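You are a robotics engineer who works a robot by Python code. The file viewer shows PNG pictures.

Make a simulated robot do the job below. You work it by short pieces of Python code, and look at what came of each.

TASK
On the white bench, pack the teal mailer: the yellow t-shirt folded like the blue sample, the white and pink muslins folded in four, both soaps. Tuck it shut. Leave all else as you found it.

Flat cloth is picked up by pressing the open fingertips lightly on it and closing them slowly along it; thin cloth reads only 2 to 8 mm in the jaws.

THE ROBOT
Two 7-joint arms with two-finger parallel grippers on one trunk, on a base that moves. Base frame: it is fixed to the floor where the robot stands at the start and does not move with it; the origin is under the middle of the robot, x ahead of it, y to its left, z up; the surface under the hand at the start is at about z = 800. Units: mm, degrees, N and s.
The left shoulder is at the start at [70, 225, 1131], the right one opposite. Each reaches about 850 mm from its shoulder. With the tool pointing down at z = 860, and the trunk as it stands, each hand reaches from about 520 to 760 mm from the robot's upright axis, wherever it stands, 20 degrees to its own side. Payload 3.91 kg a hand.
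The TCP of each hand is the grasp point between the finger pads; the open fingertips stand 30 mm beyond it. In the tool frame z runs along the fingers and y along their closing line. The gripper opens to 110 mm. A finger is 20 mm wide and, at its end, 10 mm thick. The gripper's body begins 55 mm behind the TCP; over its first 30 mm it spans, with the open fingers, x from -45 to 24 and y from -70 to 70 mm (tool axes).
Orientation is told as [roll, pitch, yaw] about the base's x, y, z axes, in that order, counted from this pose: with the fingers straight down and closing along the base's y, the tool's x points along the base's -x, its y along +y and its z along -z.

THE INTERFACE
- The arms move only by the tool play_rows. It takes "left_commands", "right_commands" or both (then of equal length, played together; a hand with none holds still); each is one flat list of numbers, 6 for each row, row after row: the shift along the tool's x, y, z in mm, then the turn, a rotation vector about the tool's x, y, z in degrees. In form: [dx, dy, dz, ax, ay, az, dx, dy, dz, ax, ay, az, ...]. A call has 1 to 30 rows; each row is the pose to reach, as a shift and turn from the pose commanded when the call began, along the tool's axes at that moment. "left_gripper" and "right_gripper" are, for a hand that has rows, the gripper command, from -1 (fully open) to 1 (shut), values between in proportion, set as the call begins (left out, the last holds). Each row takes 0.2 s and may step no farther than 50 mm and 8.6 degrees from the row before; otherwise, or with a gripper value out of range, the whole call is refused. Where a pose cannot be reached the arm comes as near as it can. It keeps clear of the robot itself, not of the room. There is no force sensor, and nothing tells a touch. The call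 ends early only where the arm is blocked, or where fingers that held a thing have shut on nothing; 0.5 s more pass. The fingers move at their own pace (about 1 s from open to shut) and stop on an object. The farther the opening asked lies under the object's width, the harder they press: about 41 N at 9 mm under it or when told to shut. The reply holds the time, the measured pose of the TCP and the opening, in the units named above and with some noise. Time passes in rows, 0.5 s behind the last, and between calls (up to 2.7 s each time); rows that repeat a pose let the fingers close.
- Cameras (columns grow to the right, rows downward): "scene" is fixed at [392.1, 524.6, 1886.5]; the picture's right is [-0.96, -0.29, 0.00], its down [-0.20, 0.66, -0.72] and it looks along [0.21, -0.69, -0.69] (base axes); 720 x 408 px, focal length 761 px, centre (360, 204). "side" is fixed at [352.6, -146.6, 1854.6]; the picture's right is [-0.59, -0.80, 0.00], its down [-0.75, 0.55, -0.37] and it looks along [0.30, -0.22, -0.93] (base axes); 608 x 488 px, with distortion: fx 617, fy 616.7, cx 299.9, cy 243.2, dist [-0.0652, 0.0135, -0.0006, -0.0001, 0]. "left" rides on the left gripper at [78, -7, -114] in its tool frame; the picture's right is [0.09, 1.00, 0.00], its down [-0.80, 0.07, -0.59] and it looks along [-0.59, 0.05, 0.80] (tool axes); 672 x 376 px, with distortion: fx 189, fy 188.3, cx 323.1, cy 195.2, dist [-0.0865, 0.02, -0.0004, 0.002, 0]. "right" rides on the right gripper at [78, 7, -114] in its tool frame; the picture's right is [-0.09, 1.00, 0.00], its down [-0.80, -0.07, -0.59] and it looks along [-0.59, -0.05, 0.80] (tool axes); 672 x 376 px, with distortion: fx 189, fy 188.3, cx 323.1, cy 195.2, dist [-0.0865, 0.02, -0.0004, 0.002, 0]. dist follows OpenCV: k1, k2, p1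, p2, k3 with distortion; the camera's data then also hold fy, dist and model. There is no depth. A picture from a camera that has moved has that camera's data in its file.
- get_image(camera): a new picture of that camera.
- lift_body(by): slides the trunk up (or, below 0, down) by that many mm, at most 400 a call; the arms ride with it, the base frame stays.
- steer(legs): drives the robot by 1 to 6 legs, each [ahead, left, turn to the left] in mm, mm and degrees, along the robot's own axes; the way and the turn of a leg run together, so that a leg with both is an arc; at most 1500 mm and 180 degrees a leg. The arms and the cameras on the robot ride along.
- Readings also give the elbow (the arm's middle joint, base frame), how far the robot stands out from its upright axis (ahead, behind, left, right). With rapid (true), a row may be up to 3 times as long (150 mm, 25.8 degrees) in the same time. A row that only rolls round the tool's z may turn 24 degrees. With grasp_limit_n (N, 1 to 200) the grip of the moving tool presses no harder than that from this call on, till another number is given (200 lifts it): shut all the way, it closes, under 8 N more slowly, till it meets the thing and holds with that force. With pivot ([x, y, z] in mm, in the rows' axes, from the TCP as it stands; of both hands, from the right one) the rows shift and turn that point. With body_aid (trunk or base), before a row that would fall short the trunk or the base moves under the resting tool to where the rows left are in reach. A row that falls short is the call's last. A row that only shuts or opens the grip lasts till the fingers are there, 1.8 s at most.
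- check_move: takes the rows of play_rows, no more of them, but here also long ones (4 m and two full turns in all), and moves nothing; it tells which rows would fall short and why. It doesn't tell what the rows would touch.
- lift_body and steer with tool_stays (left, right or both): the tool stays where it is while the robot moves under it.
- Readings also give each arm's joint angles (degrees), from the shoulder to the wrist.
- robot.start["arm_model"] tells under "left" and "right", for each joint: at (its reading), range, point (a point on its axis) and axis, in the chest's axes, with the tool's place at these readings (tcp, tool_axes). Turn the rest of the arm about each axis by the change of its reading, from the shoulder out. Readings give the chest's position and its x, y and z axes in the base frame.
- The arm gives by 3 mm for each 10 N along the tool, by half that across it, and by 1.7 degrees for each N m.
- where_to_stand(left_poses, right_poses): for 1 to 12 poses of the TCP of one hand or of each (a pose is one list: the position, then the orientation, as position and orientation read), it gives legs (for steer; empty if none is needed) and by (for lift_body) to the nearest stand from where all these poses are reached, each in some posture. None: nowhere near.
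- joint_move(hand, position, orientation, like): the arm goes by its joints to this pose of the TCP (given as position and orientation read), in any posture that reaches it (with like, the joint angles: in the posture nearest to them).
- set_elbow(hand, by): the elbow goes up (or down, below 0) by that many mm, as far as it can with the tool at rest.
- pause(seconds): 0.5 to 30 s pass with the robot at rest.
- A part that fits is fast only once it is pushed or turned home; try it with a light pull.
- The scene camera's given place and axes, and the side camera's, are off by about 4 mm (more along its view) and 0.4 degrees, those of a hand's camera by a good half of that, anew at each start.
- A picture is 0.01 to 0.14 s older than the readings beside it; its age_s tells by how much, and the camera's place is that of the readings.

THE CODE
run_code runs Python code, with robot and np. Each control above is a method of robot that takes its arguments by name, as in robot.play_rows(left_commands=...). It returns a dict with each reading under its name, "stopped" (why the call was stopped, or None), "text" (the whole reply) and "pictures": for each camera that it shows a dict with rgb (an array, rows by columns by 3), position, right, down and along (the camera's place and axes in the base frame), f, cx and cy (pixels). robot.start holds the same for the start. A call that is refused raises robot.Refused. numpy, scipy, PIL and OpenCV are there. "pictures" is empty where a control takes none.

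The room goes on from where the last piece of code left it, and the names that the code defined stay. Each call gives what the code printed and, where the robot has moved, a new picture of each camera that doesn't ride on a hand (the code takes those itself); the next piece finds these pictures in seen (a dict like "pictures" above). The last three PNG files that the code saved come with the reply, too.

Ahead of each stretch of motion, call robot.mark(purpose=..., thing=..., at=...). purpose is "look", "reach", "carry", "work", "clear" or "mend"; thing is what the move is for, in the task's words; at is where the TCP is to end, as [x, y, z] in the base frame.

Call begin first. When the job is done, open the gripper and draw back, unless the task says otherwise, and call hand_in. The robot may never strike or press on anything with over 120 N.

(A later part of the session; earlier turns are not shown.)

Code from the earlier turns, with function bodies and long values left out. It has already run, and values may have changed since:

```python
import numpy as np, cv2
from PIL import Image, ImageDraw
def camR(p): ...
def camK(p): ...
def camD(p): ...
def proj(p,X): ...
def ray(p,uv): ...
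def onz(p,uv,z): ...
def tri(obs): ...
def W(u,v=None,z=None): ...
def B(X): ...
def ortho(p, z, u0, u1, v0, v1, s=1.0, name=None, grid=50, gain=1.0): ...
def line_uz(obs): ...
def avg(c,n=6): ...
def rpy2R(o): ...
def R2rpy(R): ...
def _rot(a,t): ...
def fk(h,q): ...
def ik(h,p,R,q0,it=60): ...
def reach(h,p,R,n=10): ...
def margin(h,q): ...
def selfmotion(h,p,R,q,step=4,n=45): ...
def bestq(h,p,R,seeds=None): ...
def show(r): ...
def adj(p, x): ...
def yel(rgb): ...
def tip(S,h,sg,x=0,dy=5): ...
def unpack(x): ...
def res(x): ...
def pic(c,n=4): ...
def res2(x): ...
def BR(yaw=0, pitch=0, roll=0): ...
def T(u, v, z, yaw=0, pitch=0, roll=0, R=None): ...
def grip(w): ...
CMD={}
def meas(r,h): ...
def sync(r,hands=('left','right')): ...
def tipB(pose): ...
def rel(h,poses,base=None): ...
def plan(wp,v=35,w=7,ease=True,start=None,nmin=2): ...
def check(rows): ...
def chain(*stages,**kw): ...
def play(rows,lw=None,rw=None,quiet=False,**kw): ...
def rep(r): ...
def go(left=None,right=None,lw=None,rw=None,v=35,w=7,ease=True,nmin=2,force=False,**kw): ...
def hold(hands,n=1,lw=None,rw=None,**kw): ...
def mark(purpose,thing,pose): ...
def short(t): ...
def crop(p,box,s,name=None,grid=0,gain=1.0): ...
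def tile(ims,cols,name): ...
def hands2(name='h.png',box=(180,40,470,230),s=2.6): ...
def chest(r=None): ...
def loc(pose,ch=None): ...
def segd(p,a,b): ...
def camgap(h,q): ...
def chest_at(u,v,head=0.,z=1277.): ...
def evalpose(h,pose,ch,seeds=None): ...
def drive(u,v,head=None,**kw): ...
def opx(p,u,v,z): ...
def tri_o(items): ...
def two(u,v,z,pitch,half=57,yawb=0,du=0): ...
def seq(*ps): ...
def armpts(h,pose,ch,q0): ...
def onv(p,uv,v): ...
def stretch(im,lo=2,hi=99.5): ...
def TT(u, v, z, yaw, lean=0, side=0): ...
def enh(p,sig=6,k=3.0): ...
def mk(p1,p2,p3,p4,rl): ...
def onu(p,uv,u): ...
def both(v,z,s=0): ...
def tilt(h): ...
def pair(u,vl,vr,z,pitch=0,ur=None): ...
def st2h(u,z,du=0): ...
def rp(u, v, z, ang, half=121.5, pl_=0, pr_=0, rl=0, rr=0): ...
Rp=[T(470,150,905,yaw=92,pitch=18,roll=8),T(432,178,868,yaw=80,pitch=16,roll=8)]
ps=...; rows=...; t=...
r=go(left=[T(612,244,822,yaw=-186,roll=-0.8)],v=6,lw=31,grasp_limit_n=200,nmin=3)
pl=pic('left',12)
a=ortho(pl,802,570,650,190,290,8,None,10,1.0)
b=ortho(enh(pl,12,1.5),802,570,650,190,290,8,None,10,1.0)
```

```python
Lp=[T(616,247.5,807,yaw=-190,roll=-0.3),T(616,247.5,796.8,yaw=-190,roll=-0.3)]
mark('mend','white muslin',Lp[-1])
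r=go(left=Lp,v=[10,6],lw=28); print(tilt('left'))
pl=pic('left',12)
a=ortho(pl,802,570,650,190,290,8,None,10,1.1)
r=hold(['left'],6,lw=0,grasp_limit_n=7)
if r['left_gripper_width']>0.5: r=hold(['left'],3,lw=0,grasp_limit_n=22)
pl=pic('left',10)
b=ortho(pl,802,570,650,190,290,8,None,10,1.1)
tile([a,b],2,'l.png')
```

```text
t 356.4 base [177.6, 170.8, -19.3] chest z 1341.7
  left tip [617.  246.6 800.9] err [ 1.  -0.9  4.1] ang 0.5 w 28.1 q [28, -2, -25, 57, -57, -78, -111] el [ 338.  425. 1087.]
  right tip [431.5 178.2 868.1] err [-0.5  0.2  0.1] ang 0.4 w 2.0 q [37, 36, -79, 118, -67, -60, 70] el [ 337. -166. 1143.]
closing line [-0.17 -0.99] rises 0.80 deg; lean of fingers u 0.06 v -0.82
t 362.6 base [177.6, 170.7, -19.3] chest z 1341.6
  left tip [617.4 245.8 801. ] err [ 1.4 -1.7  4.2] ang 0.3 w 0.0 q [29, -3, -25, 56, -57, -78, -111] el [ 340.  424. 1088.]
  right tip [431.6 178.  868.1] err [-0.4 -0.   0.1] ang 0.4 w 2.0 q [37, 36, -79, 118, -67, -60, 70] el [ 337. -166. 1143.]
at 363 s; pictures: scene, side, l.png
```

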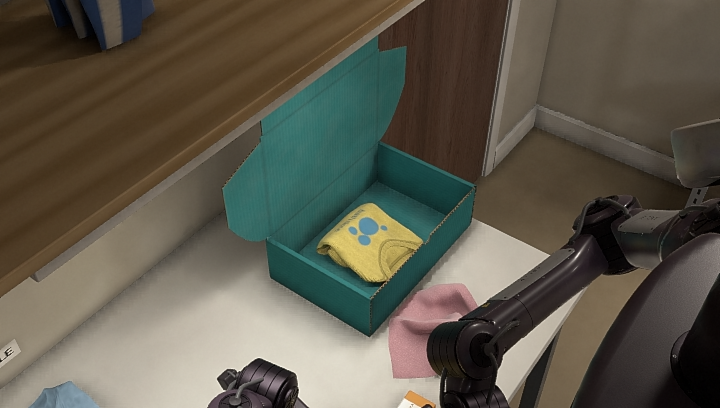

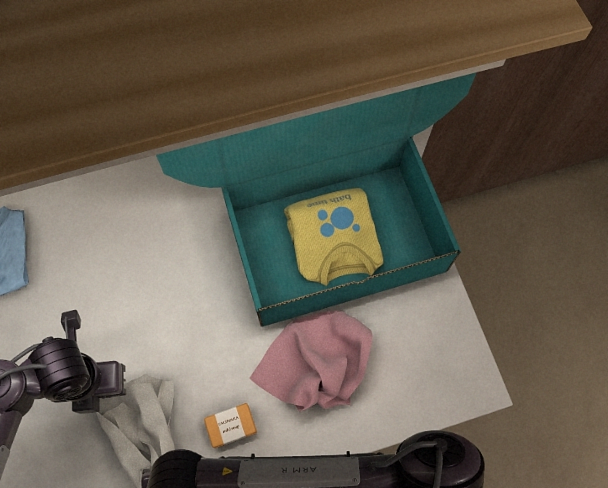

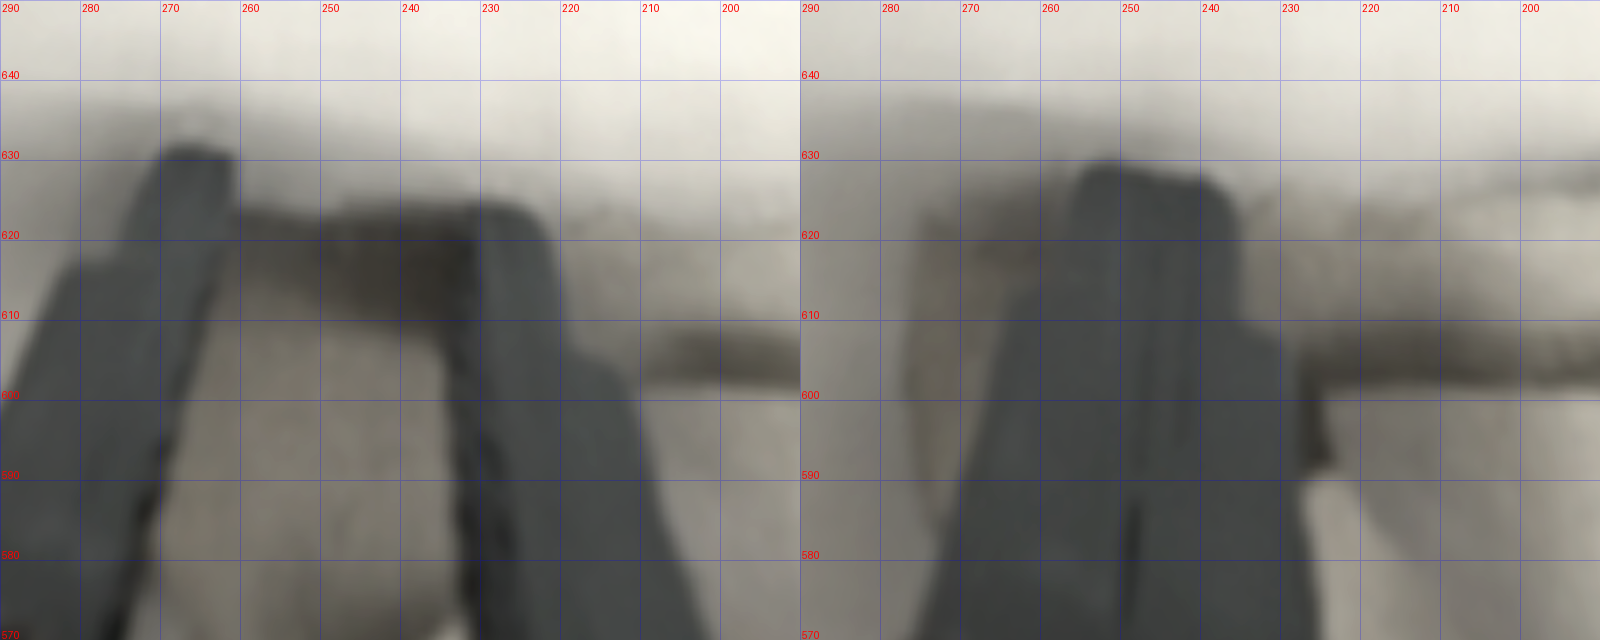

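```python
Lp=[T(617,246,815,yaw=-190),T(618,290,865,yaw=-165,pitch=5),T(612,345,900,yaw=-120,pitch=8,roll=-15),T(605,350,915,yaw=-90,pitch=5,roll=-35)]
Rp=[T(436,178,875,yaw=80,pitch=16,roll=8),T(480,178,945,yaw=84,pitch=22,roll=8),T(550,170,1045,yaw=88,pitch=30,roll=8),T(600,160,1125,yaw=90,pitch=36,roll=8)]
rows=plan({'left':Lp,'right':Rp},v=[10,30,32,28],w=8); t=check(rows); print(len(rows['left']),t)
if 'every row' in t:
    mark('mend','white muslin',Rp[-1])
    r=play(rows)
    pl=pic('left',8); pr=pic('right',8); ps=pic('side',8); pc=pic('scene',8)
    crop(enh(pl,8,2.0),(200,60,450,260),4,'l.png',20,1.0)
    a=crop(enh(pr,8,2.0),(290,60,440,230),5,None or 'r.png',20,1.0)
    b=crop(enh(ps,8,2.0),(40,320,200,488),5,'s.png',20,1.0)
    c=crop(enh(pc,8,2.0),(250,280,400,408),5,'c.png',20,1.0)
    tile([a,b],2,'r.png'); c.save('c.png'); Image.open('l.png').save('l.png')
```

```text
22 every row is in reach
t 370.1 base [177.6, 170.7, -19.3] chest z 1341.5
  left tip [604.8 350.4 915.8] err [-0.2  0.4  0.8] ang 0.2 w 0.0 q [51, 52, -69, 91, -56, 4, 31] el [ 340.  670. 1220.]
  right tip [ 597.3  160.3 1125.8] err [-2.7  0.3  0.8] ang 0.3 w 2.0 q [111, 34, -104, 127, -73, -24, 94] el [ 426. -152. 1429.]
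at 371 s; pictures: scene, side, r.png, c.png, l.png
```

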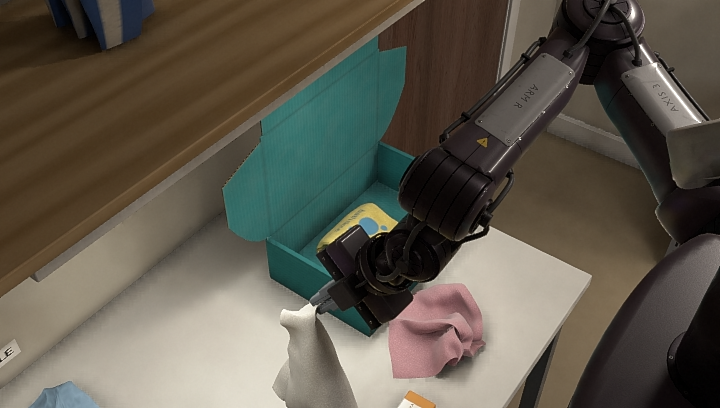

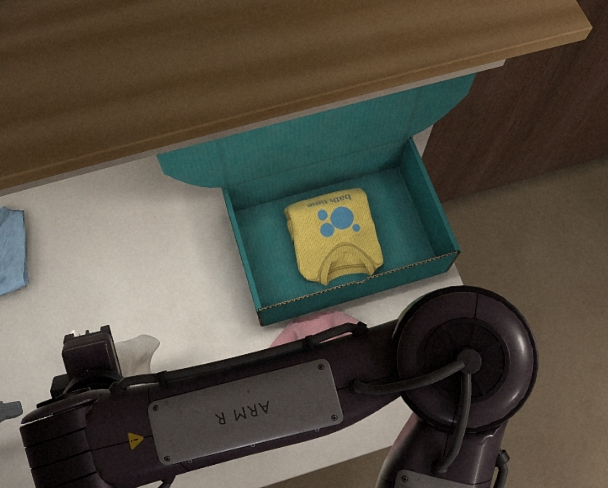

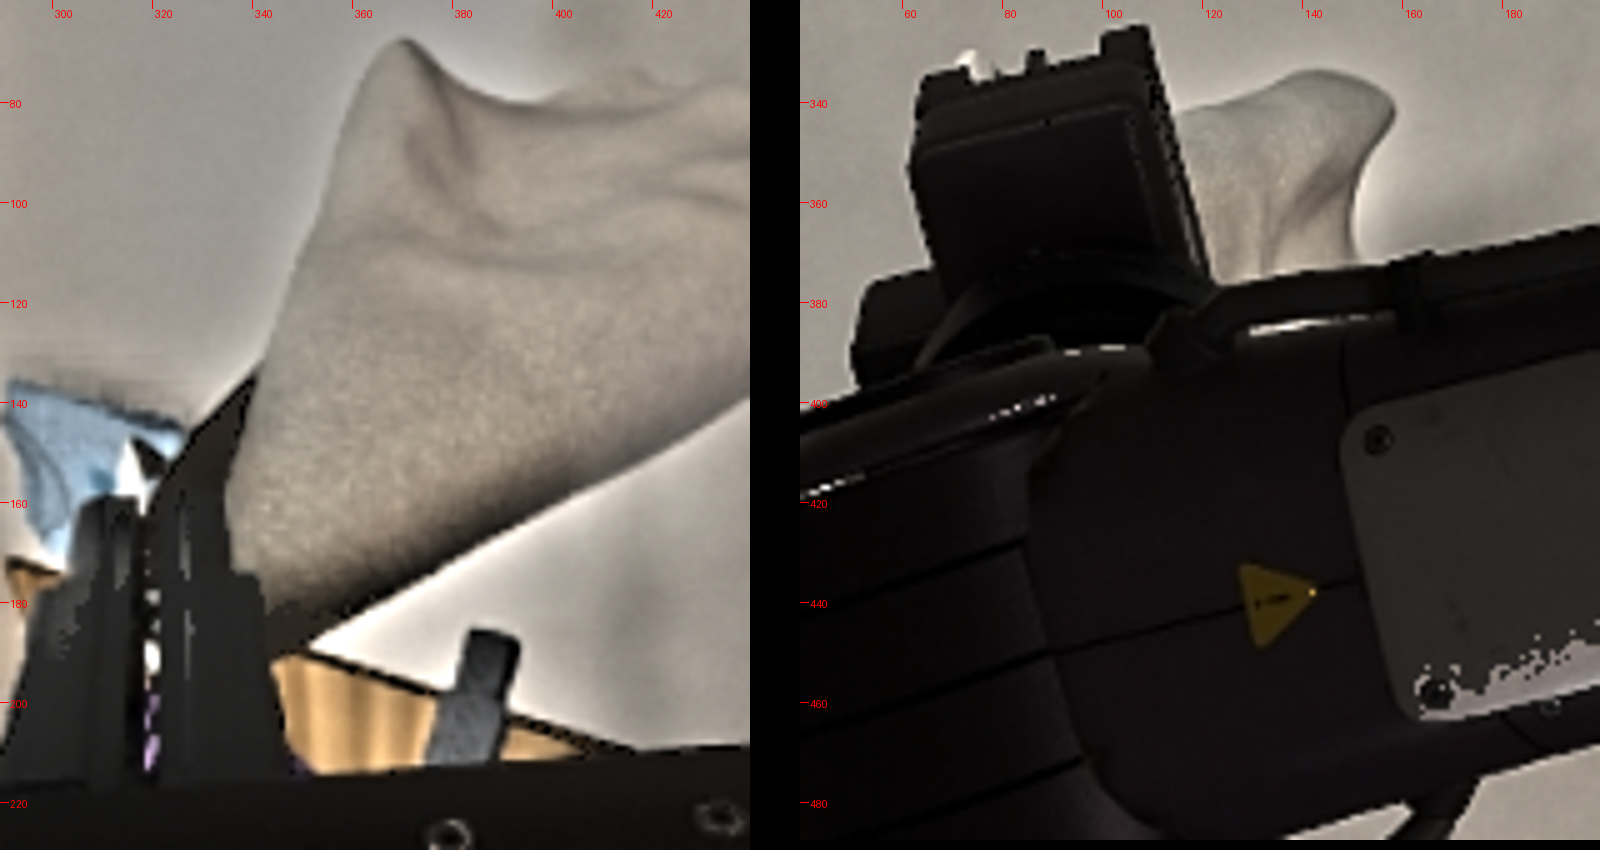

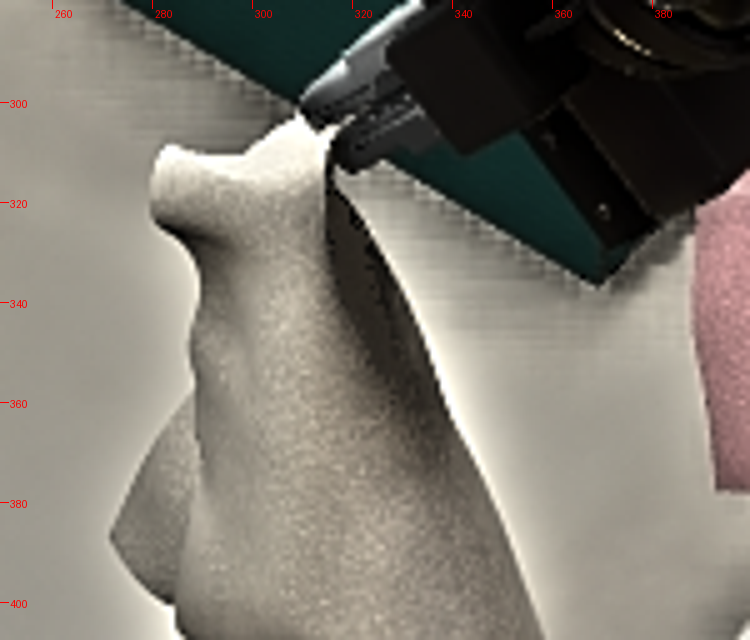

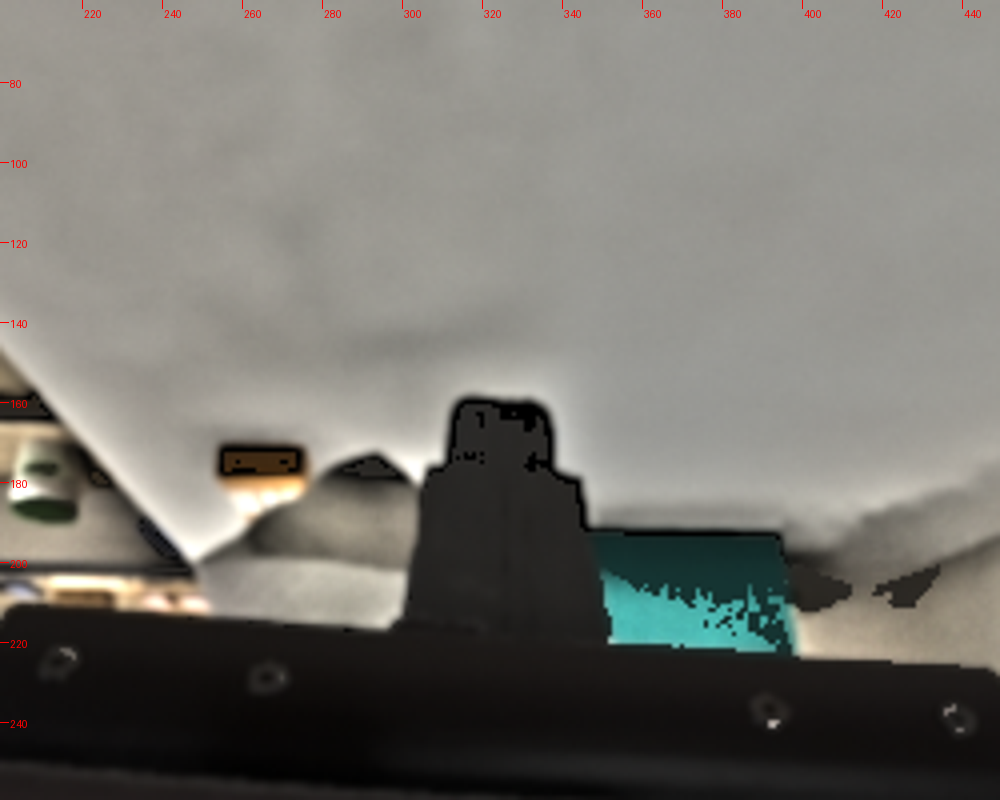

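```python
pl=pic('left',10); pr=pic('right',10); ps=pic('side',8); pc=pic('scene',8)
crop(enh(pr,8,2.0),(310,40,530,220),6,'r.png',20,1.0)
crop(enh(pl,8,1.5),(230,160,350,225),10,'l.png',10,1.0)
crop(enh(ps,8,2.0),(90,320,230,488),5,'s.png',20,1.0)
print(B(np.array(pr['position'])).round(),B(np.array(pl['position'])).round())
```

```text
[ 505.   67. 1224.] [585. 499. 987.]
at 371 s; pictures: r.png, l.png, s.png
```

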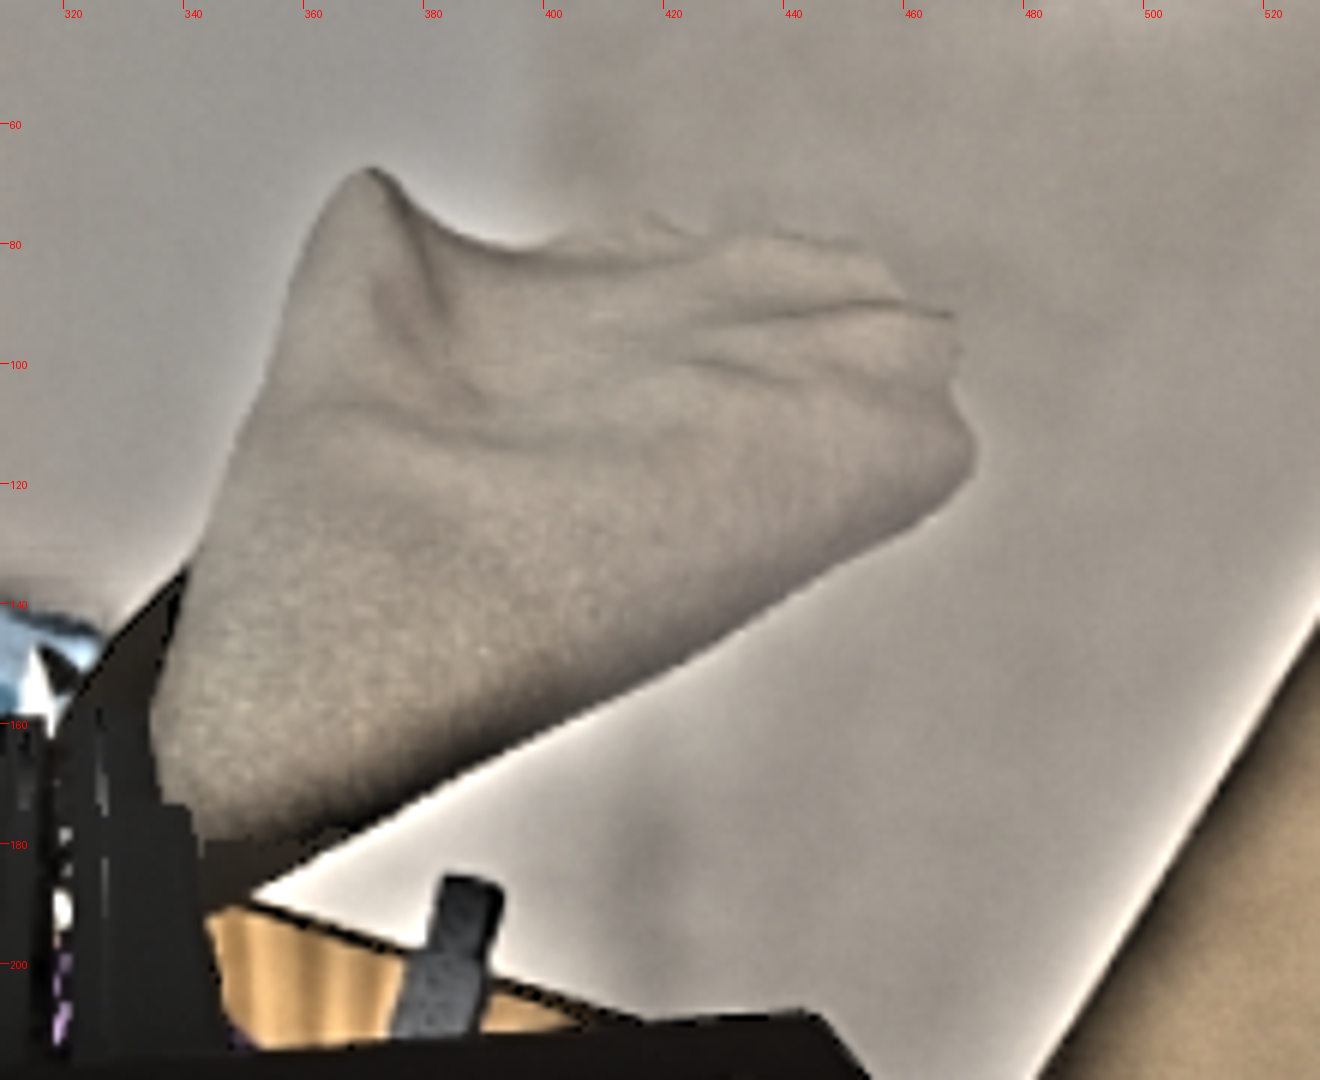

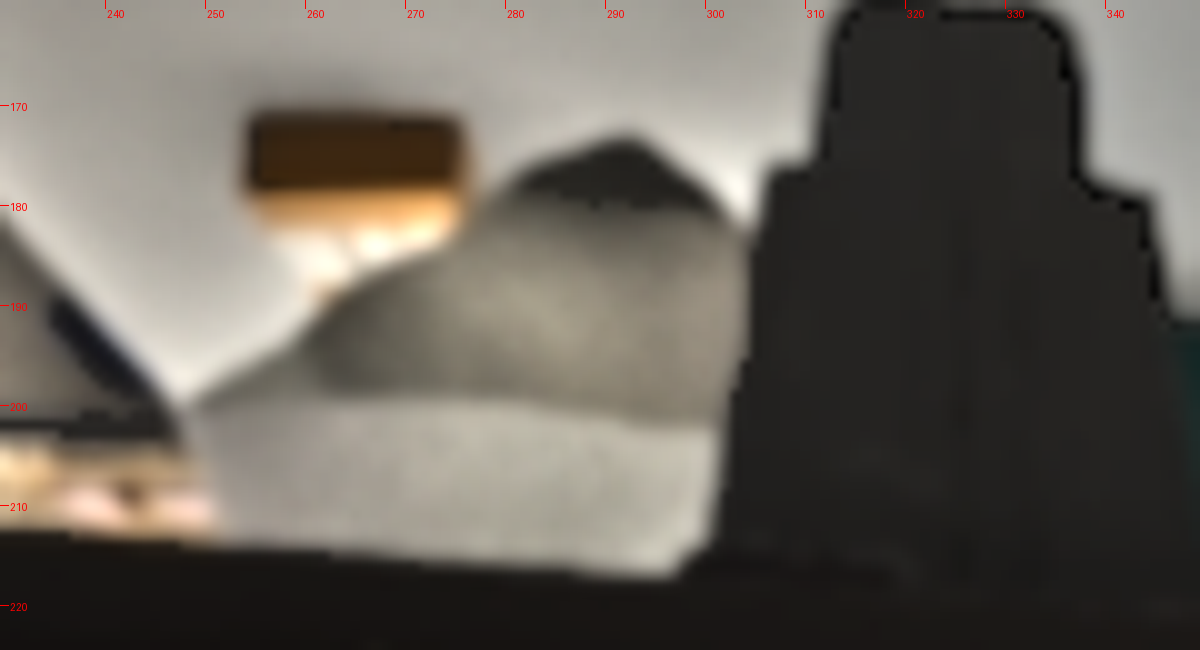

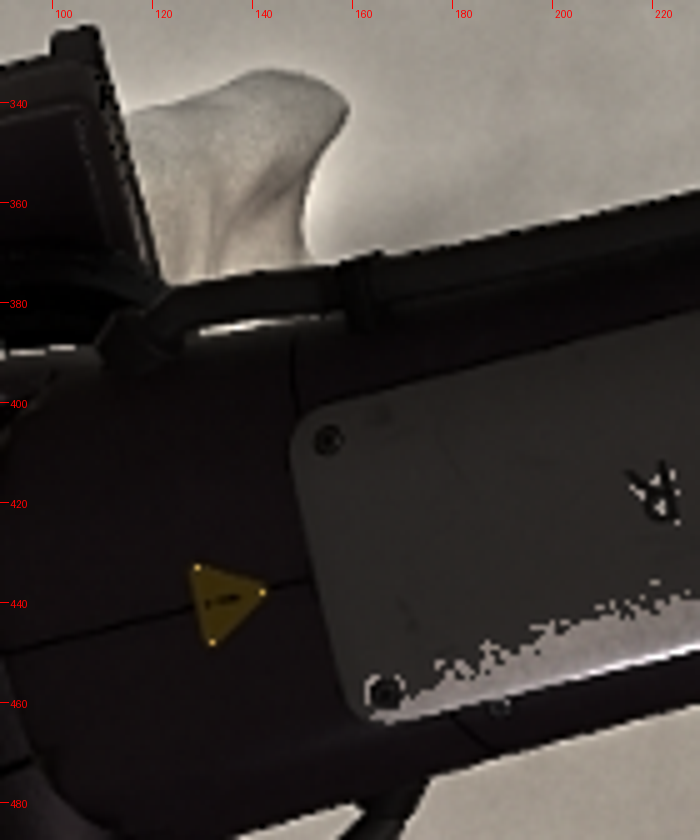

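```python
def tr(*a):
    X,e=tri(list(a)); X=B(X); print(X.round(),e,'from hand',round(np.linalg.norm(X-tipB(CMD['right']))))
tr((ps,(159,341)),(pr,(371,67)))
tr((ps,(145,334)),(pr,(361,78)))
tr((pc,(272,386)),(pr,(361,78)))
tr((pc,(282,310)),(ps,(74,332)))
tr((pl,(248,200)),(pr,(472,115)))
tr((pl,(248,200)),(pr,(469,92)))
tr((pl,(292,173)),(pr,(452,80)))
tr((pl,(292,173)),(pr,(418,75)))
for v in (120,160,200):
    print(v,[B(onv(pl,uv,v)).round().tolist() if False else np.round(onv(pl,uv,v)).tolist() for uv in ((248,200),(292,173),(300,202))])
```

```text
[648. 125. 909.] [1.2, 1.2] from hand 224
[666. 142. 907.] [2.9, 2.9] from hand 228
[707. 157. 830.] [1.2, 1.2] from hand 313
[ 631.  192. 1118.] [1.3, 1.3] from hand 45
[499. 190. 898.] [0.1, 0.1] from hand 250
[502. 164. 891.] [9.6, 9.6] from hand 254
[555. 160. 832.] [14.1, 14.1] from hand 297
[581. 154. 834.] [13.1, 13.1] from hand 292
120 [[480.0, 120.0, 878.0], [567.0, 120.0, 815.0], [585.0, 120.0, 880.0]]
160 [[491.0, 160.0, 890.0], [569.0, 160.0, 833.0], [585.0, 160.0, 892.0]]
200 [[502.0, 200.0, 901.0], [571.0, 200.0, 852.0], [585.0, 200.0, 903.0]]
at 371 s; pictures: none, as the robot has not moved
```

```python
Rp=[T(620,250,1122,yaw=90,pitch=32,roll=8),T(628,335,1112,yaw=90,pitch=28,roll=8),T(630,318,1085,yaw=90,pitch=26,roll=8),T(632,235,1010,yaw=90,pitch=18,roll=8),T(634,150,935,yaw=90,pitch=10,roll=8),T(634,105,895,yaw=90,pitch=6,roll=6)]
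Lp=[T(612,430,925,yaw=-90,pitch=5,roll=-30),T(625,490,930,yaw=-90,pitch=5,roll=-25),T(628,490,930,yaw=-90,pitch=5,roll=-22),T(636,470,920,yaw=-90,pitch=4,roll=-15),T(640,410,895,yaw=-90,pitch=3,roll=-6),T(640,350,880,yaw=-90,pitch=2,roll=0)]
rows=plan({'left':Lp,'right':Rp},v=[26,22,10,24,26,22],w=8); t=check(rows); print(len(rows['left']),t)
if 'every row' in t:
    mark('mend','white muslin',Rp[-1])
    r=play(rows,lw=34)
    pl=pic('left',8); pr=pic('right',8); ps=pic('side',8)
    ortho(enh(pl,8,2.0),802,500,740,180,460,3.5,'l.png',20,1.0)
    ortho(enh(ps,8,2.0),802,480,760,80,420,3,'r.png',20,1.0)
```

```text
25 every row is in reach
t 376.8 base [177.6, 170.7, -19.3] chest z 1341.9
  left tip [639.3 349.7 880.6] err [-0.7 -0.3  0.6] ang 0.3 w 34.0 q [69, 26, -88, 73, -75, -17, 44] el [ 440.  561. 1243.]
  right tip [632.8 104.8 896. ] err [-1.2 -0.2  1. ] ang 0.1 w 2.0 q [90, 28, -120, 88, -52, -1, 60] el [ 453. -129. 1332.]
at 377 s; pictures: scene, side, l.png, r.png
```

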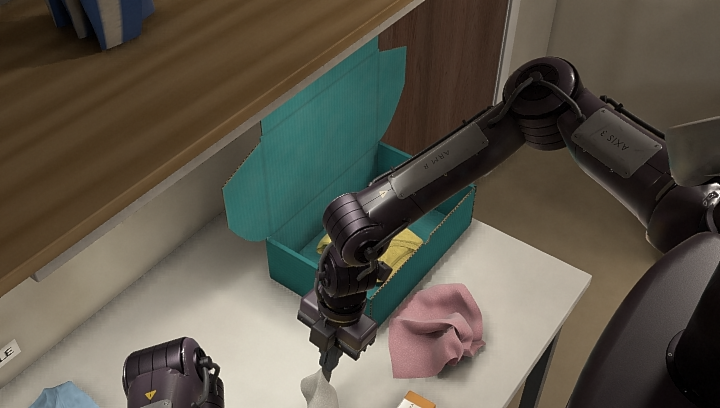

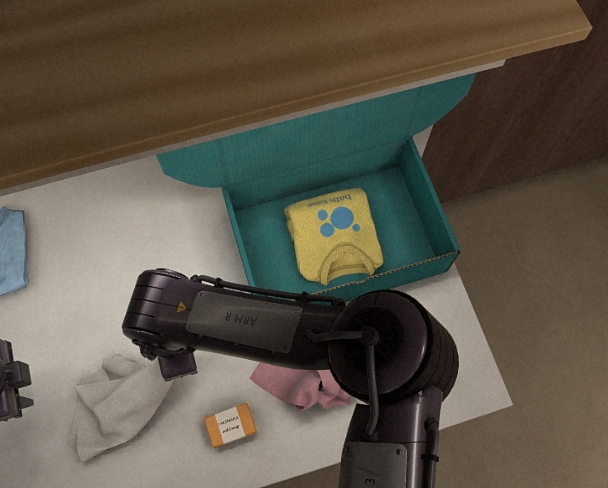

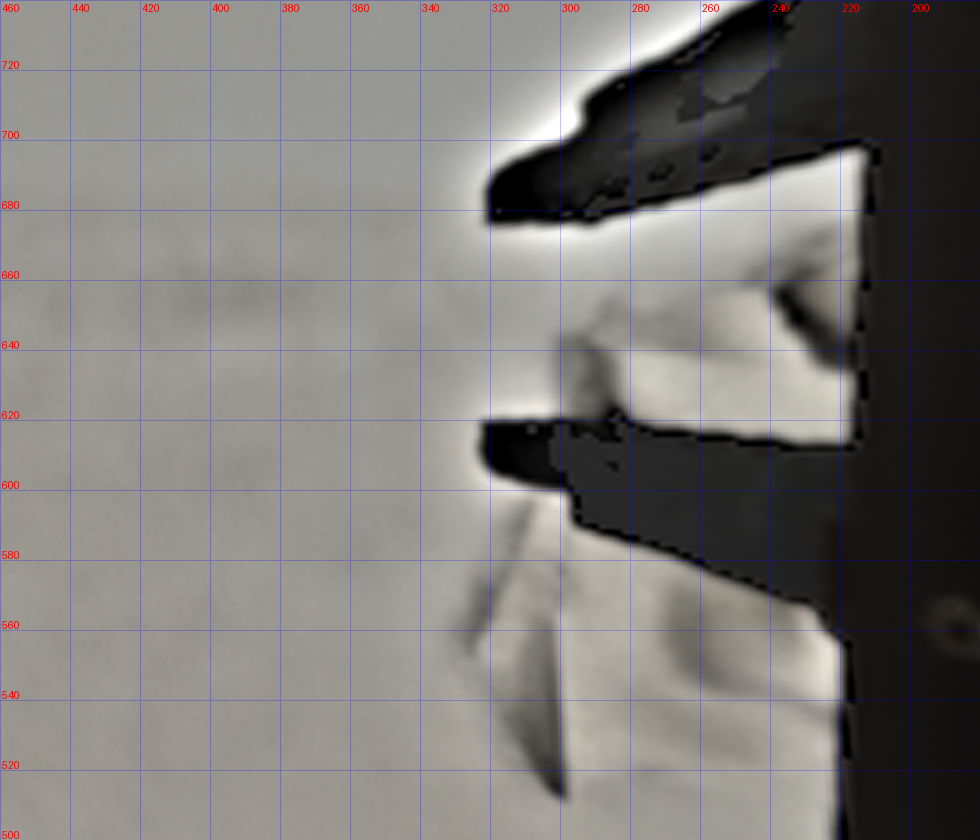

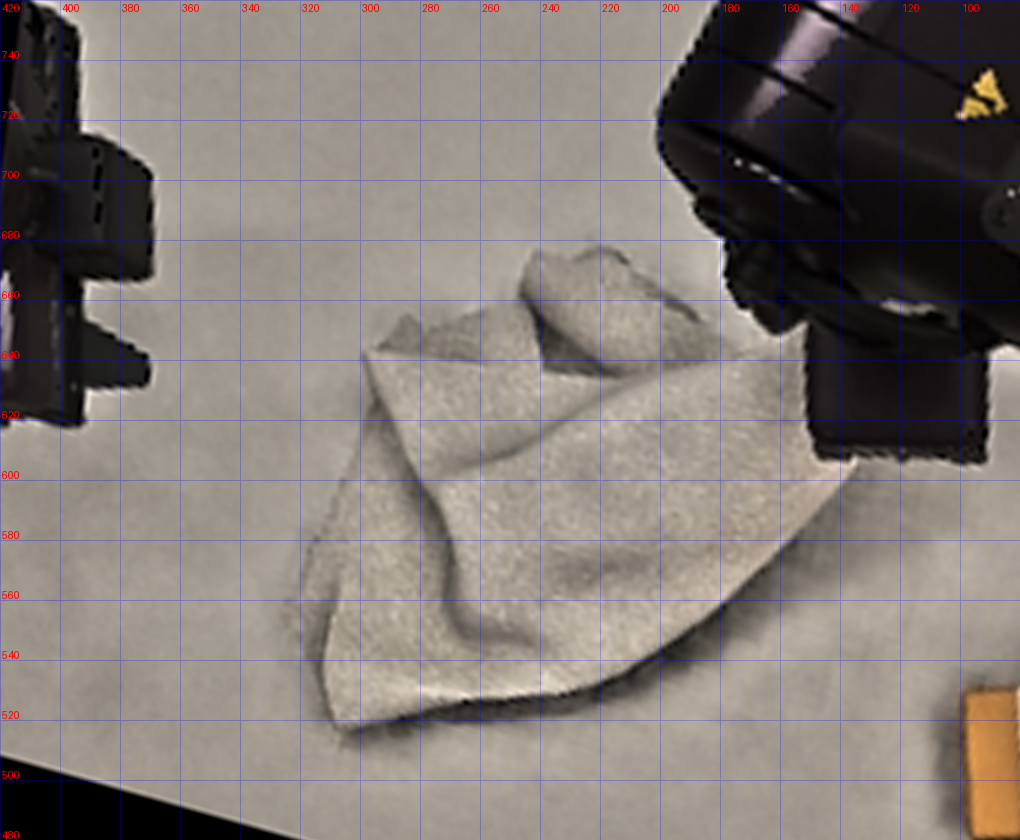

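```python
Lp=[T(634,320,872,yaw=-55),T(628,282,852,yaw=-12),T(627,275,828,yaw=0)]
rows=plan({'left':Lp},v=[30,28,18],w=8); t=check(rows); print(len(rows['left']),t)
if 'every row' in t:
    mark('reach','white muslin',T(627,275,798,yaw=0))
    r=play(rows); print(tilt('left'))
    pl=pic('left',10)
    ortho(enh(pl,8,2.0),802,560,680,200,340,6,'l.png',10,1.0)
```

```text
13 every row is in reach
t 379.9 base [177.6, 170.7, -19.3] chest z 1341.7
  left tip [626.8 274.2 828.9] err [-0.2 -0.8  0.9] ang 0.5 w 34.0 q [62, 11, -86, 57, -73, -22, 132] el [ 445.  485. 1205.]
  right tip [632.8 104.2 896. ] err [-1.2 -0.8  1. ] ang 0.1 w 2.0 q [90, 28, -120, 88, -52, -1, 60] el [ 453. -129. 1332.]
closing line [-0.  1.] rises -0.10 deg; lean of fingers u -0.40 v -0.10
at 380 s; pictures: scene, side, l.png
```

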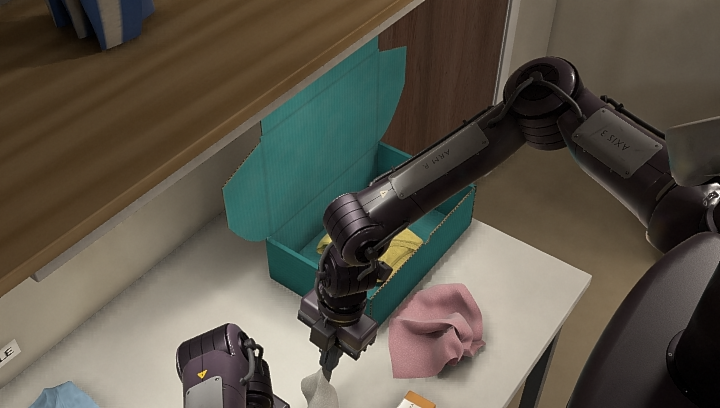

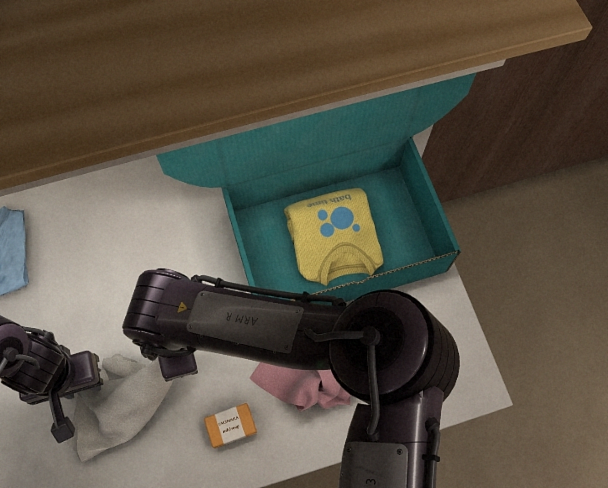

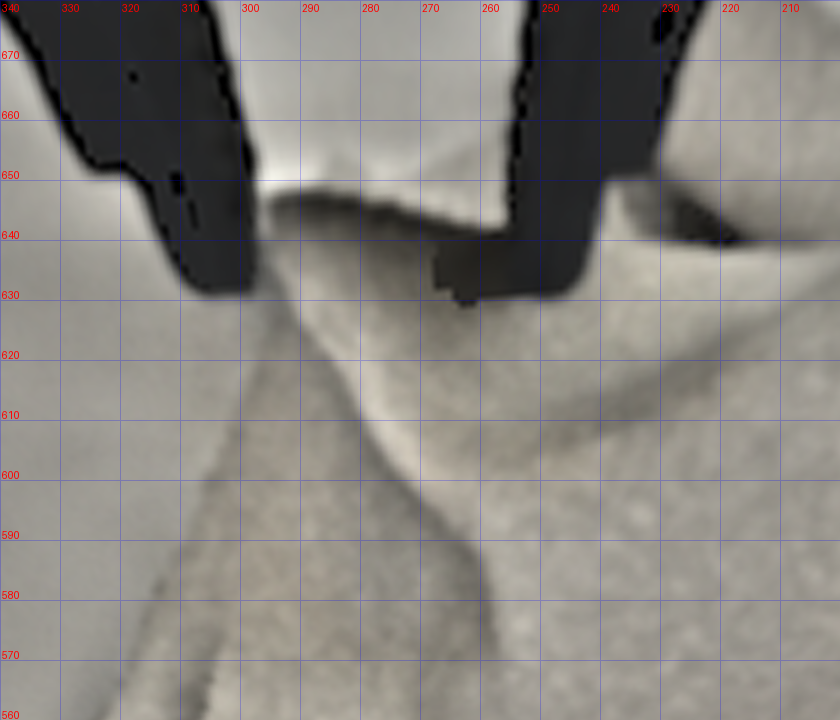

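```python
Lp=[T(628,284,818,yaw=16),T(628,285,803,yaw=20)]
mark('reach','white muslin',Lp[-1])
r=go(left=Lp,v=[10,8])
r=hold(['left'],6,lw=0,grasp_limit_n=7)
if r['left_gripper_width']>0.5: r=hold(['left'],2,lw=0,grasp_limit_n=22)
pl=pic('left',10)
ortho(enh(pl,8,2.0),802,560,680,200,340,6,'l.png',10,1.0)
```

```text
t 381.6 base [177.6, 170.7, -19.3] chest z 1341.7
  left tip [628.2 283.9 804.3] err [ 0.2 -1.1  1.3] ang 0.4 w 34.0 q [58, 11, -82, 54, -70, -25, 146] el [ 434.  487. 1187.]
  right tip [632.7 104.3 896. ] err [-1.3 -0.7  1. ] ang 0.1 w 2.0 q [90, 28, -120, 88, -52, -1, 60] el [ 453. -129. 1332.]
t 385.5 base [177.6, 170.7, -19.3] chest z 1341.7
  left tip [628.3 284.2 804.1] err [ 0.3 -0.8  1.1] ang 0.2 w 2.2 q [58, 11, -82, 53, -71, -25, 146] el [ 435.  485. 1187.]
  right tip [632.8 104.2 896. ] err [-1.2 -0.8  1. ] ang 0.1 w 2.0 q [90, 28, -120, 88, -52, -1, 60] el [ 453. -129. 1332.]
t 386.3 base [177.6, 170.7, -19.3] chest z 1341.7
  left tip [628.1 285.1 804. ] err [0.1 0.1 1. ] ang 0.2 w 2.0 q [58, 11, -82, 54, -71, -25, 146] el [ 434.  487. 1187.]
  right tip [632.9 104.1 895.9] err [-1.1 -0.9  0.9] ang 0.1 w 2.0 q [90, 28, -120, 88, -52, -1, 60] el [ 453. -129. 1332.]
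at 386 s; pictures: scene, side, l.png
```

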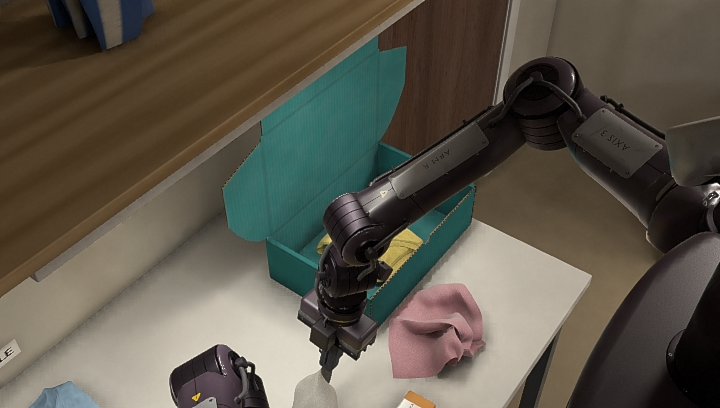

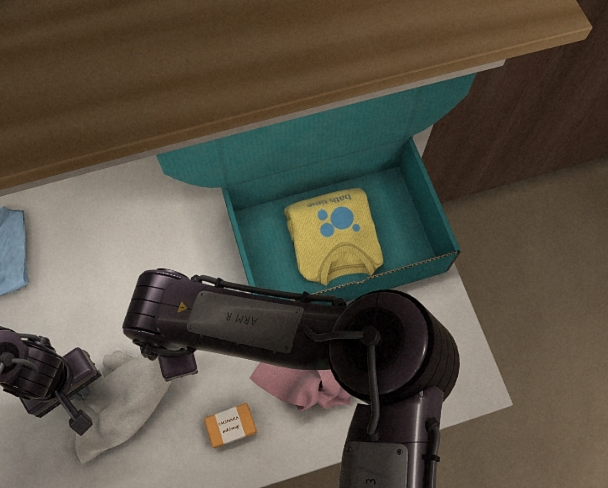

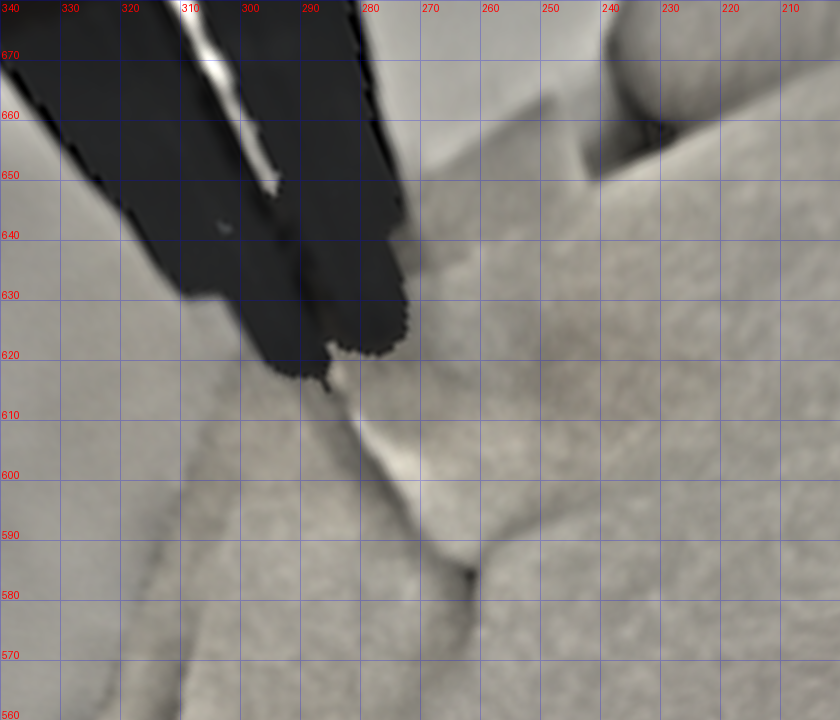

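```python
def pr2_(u,vl,vr,z,pitch,ur=None,yl=0): return {'left':T(u,vl,z,yaw=yl,pitch=pitch),'right':T(u if ur is None else ur,vr,z,yaw=90,pitch=pitch)}
ps_=[{'left':T(629,288,822,yaw=18),'right':T(634,106,898,yaw=90,pitch=6,roll=5)},{'left':T(636,318,905,yaw=8,pitch=8),'right':T(638,112,925,yaw=90,pitch=10,roll=2)},pr2_(660,338,124,995,20),pr2_(700,346,130,1060,28)]
rows=plan(seq(*ps_),v=[10,26,28,26]); t=check(rows); print(len(rows['left']),t)
if 'every row' in t:
    mark('mend','white muslin',rows['right'][-1])
    r=play(rows)
    pl=pic('left',8); pr=pic('right',8); pc=pic('scene',8); ps=pic('side',8)
    a=crop(enh(pl,8,2.0),(150,10,400,230),4,'l.png',20,1.0)
    b=crop(enh(pr,8,2.0),(280,50,450,230),5,'r.png',20,1.0)
    crop(enh(pc,8,2.0),(150,260,340,408),6,'c.png',20,1.0)
```

```text
13 every row is in reach
t 389.7 base [177.6, 170.7, -19.3] chest z 1342.0
  left tip [ 699.6  346.5 1061.8] err [-0.4  0.5  1.8] ang 0.4 w 2.2 q [86, 36, -86, 98, -77, -28, 148] el [ 433.  608. 1324.]
  right tip [ 698.8  130.6 1062.6] err [-1.2  0.6  2.6] ang 0.3 w 2.0 q [107, 26, -114, 99, -62, -15, 72] el [ 448. -120. 1415.]
at 391 s; pictures: scene, side, l.png, r.png, c.png
```

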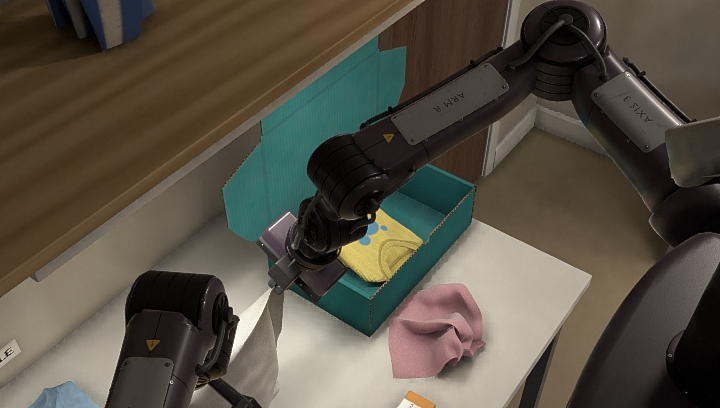

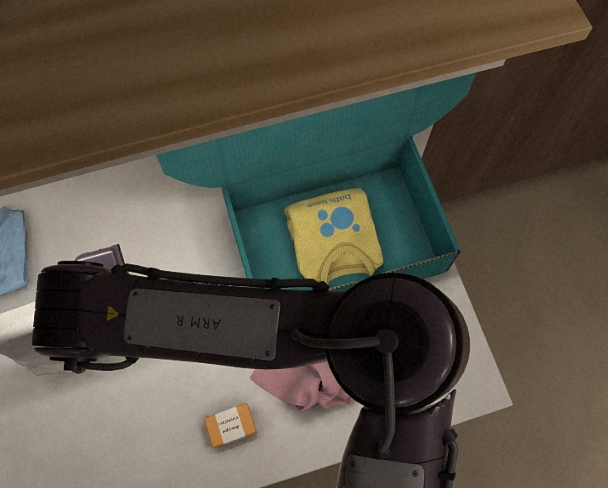

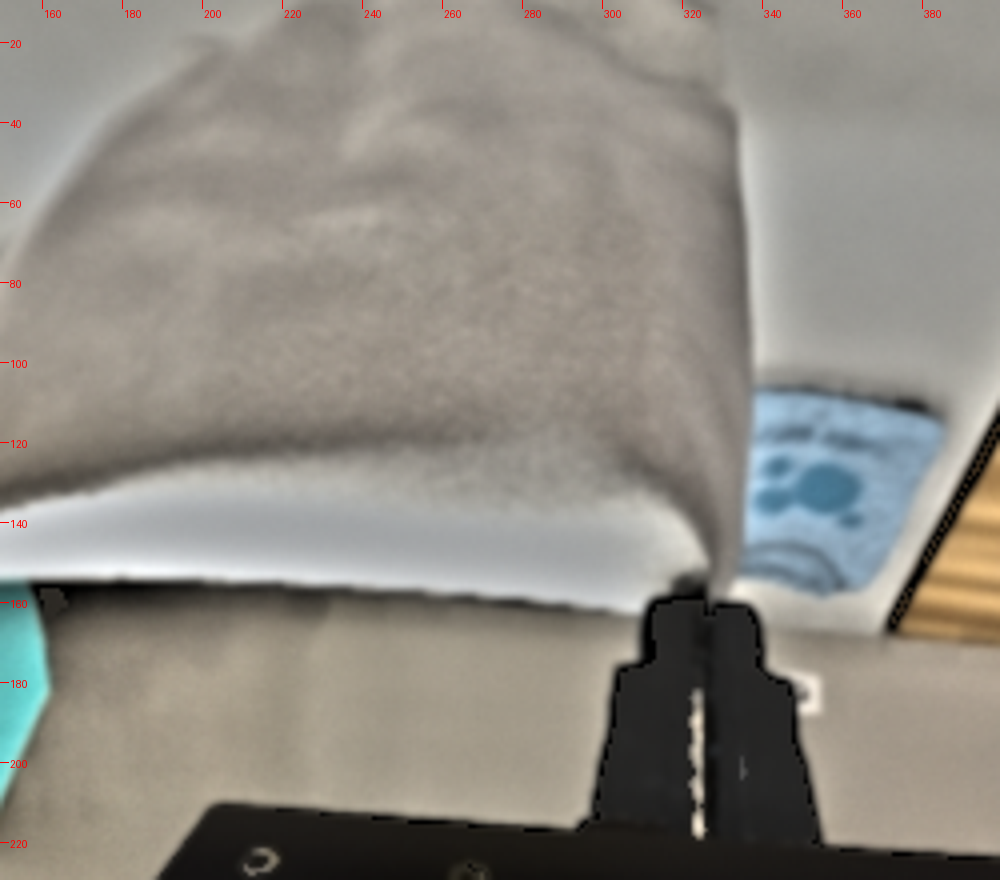

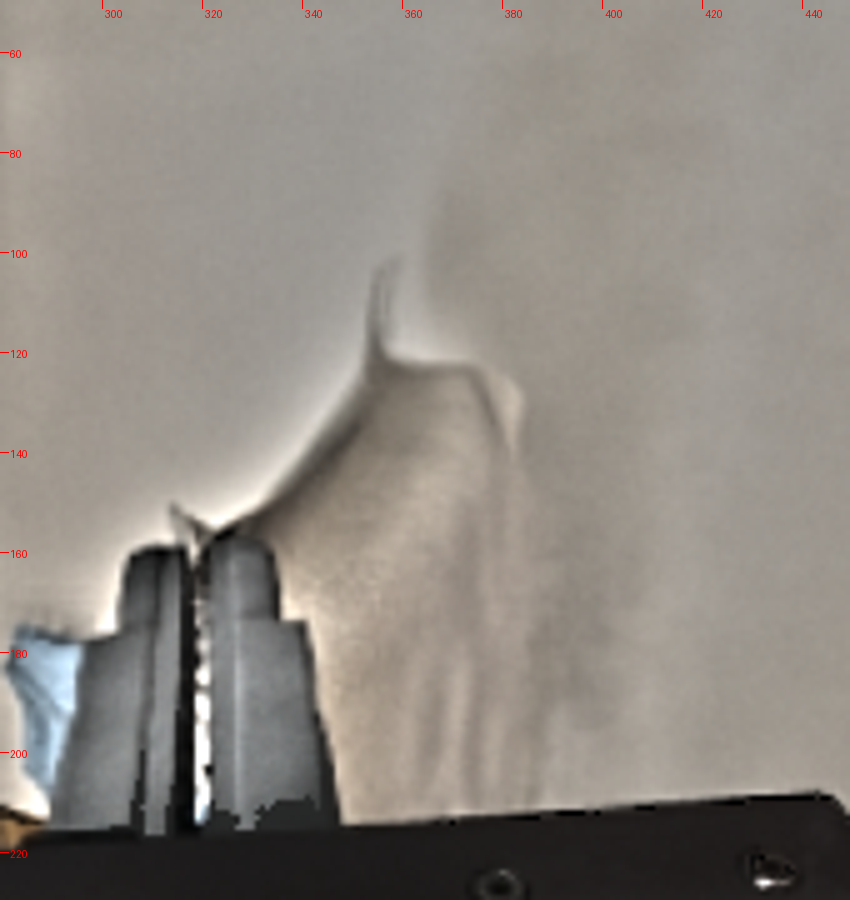

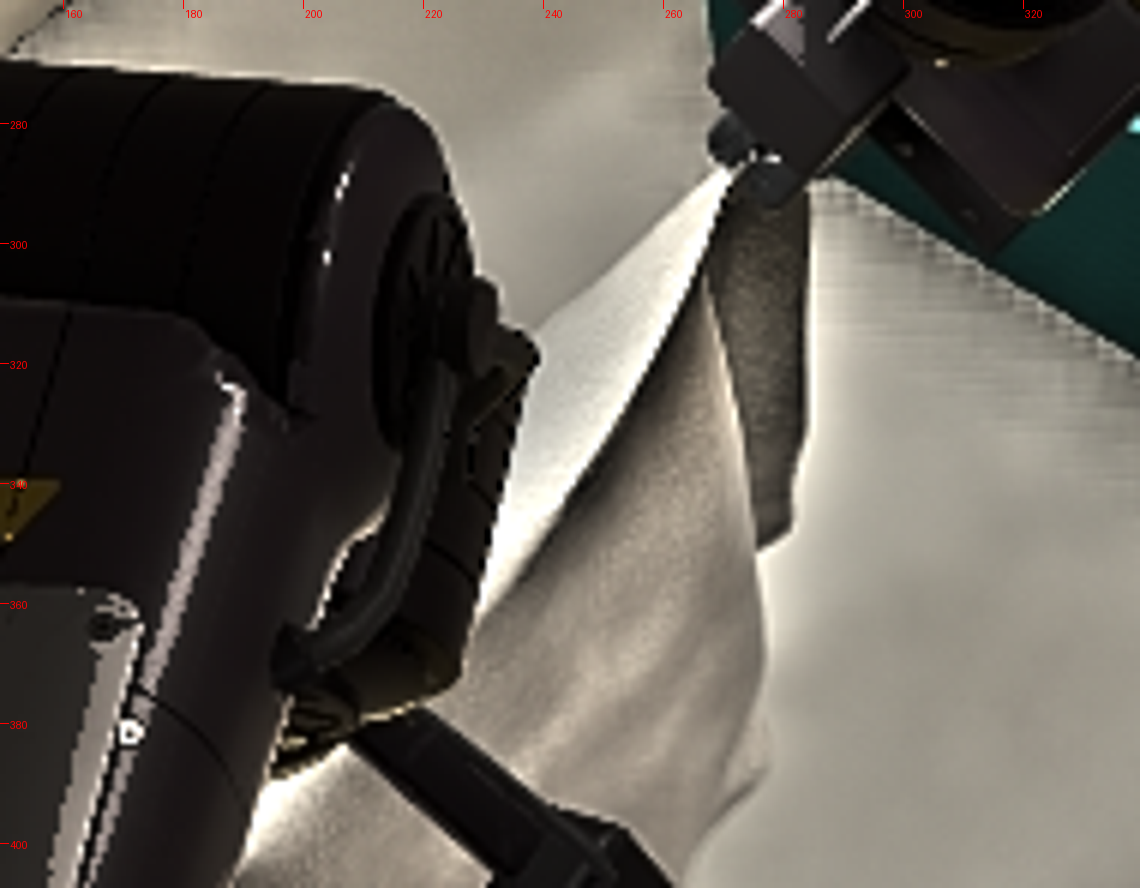

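```python
vl,vr=350,126
ps_=[pr2_(760,vl,vr,1062,32),pr2_(748,vl,vr,1046,31),pr2_(690,vl,vr,1012,26),pr2_(615,vl,vr,957,17),pr2_(548,vl,vr,910,10)]
rows=plan(seq(*ps_),v=[24,14,24,24,20]); t=check(rows); print(len(rows['left']),t)
if 'every row' in t:
    mark('work','white muslin',rows['right'][-1])
    r=play(rows)
    pl=pic('left',10); pr=pic('right',10); pc=pic('scene',8); ps=pic('side',8)
    b=ortho(enh(pr,8,2.0),802,500,760,70,290,3,None,20,1.0)
    a=ortho(enh(pc,8,2.5),802,500,760,70,290,3,None,20,1.0)
    tile([a,b],2,'l.png')
    a=ortho(enh(ps,8,2.5),802,500,760,70,420,3,'r.png',20,1.0)
    crop(enh(pl,8,2.0),(150,10,400,230),4,'c.png',20,1.0)
```

```text
16 every row is in reach
t 395.2 base [177.6, 170.7, -19.3] chest z 1342.2
  left tip [548.4 349.1 911.3] err [ 0.4 -0.9  1.3] ang 0.9 w 2.2 q [71, 40, -94, 107, -73, -28, 154] el [ 410.  622. 1261.]
  right tip [547.2 128.  911.4] err [-0.8  2.   1.4] ang 0.6 w 2.0 q [92, 27, -120, 107, -59, -17, 78] el [ 456. -124. 1342.]
at 395 s; pictures: scene, side, l.png, r.png, c.png
```

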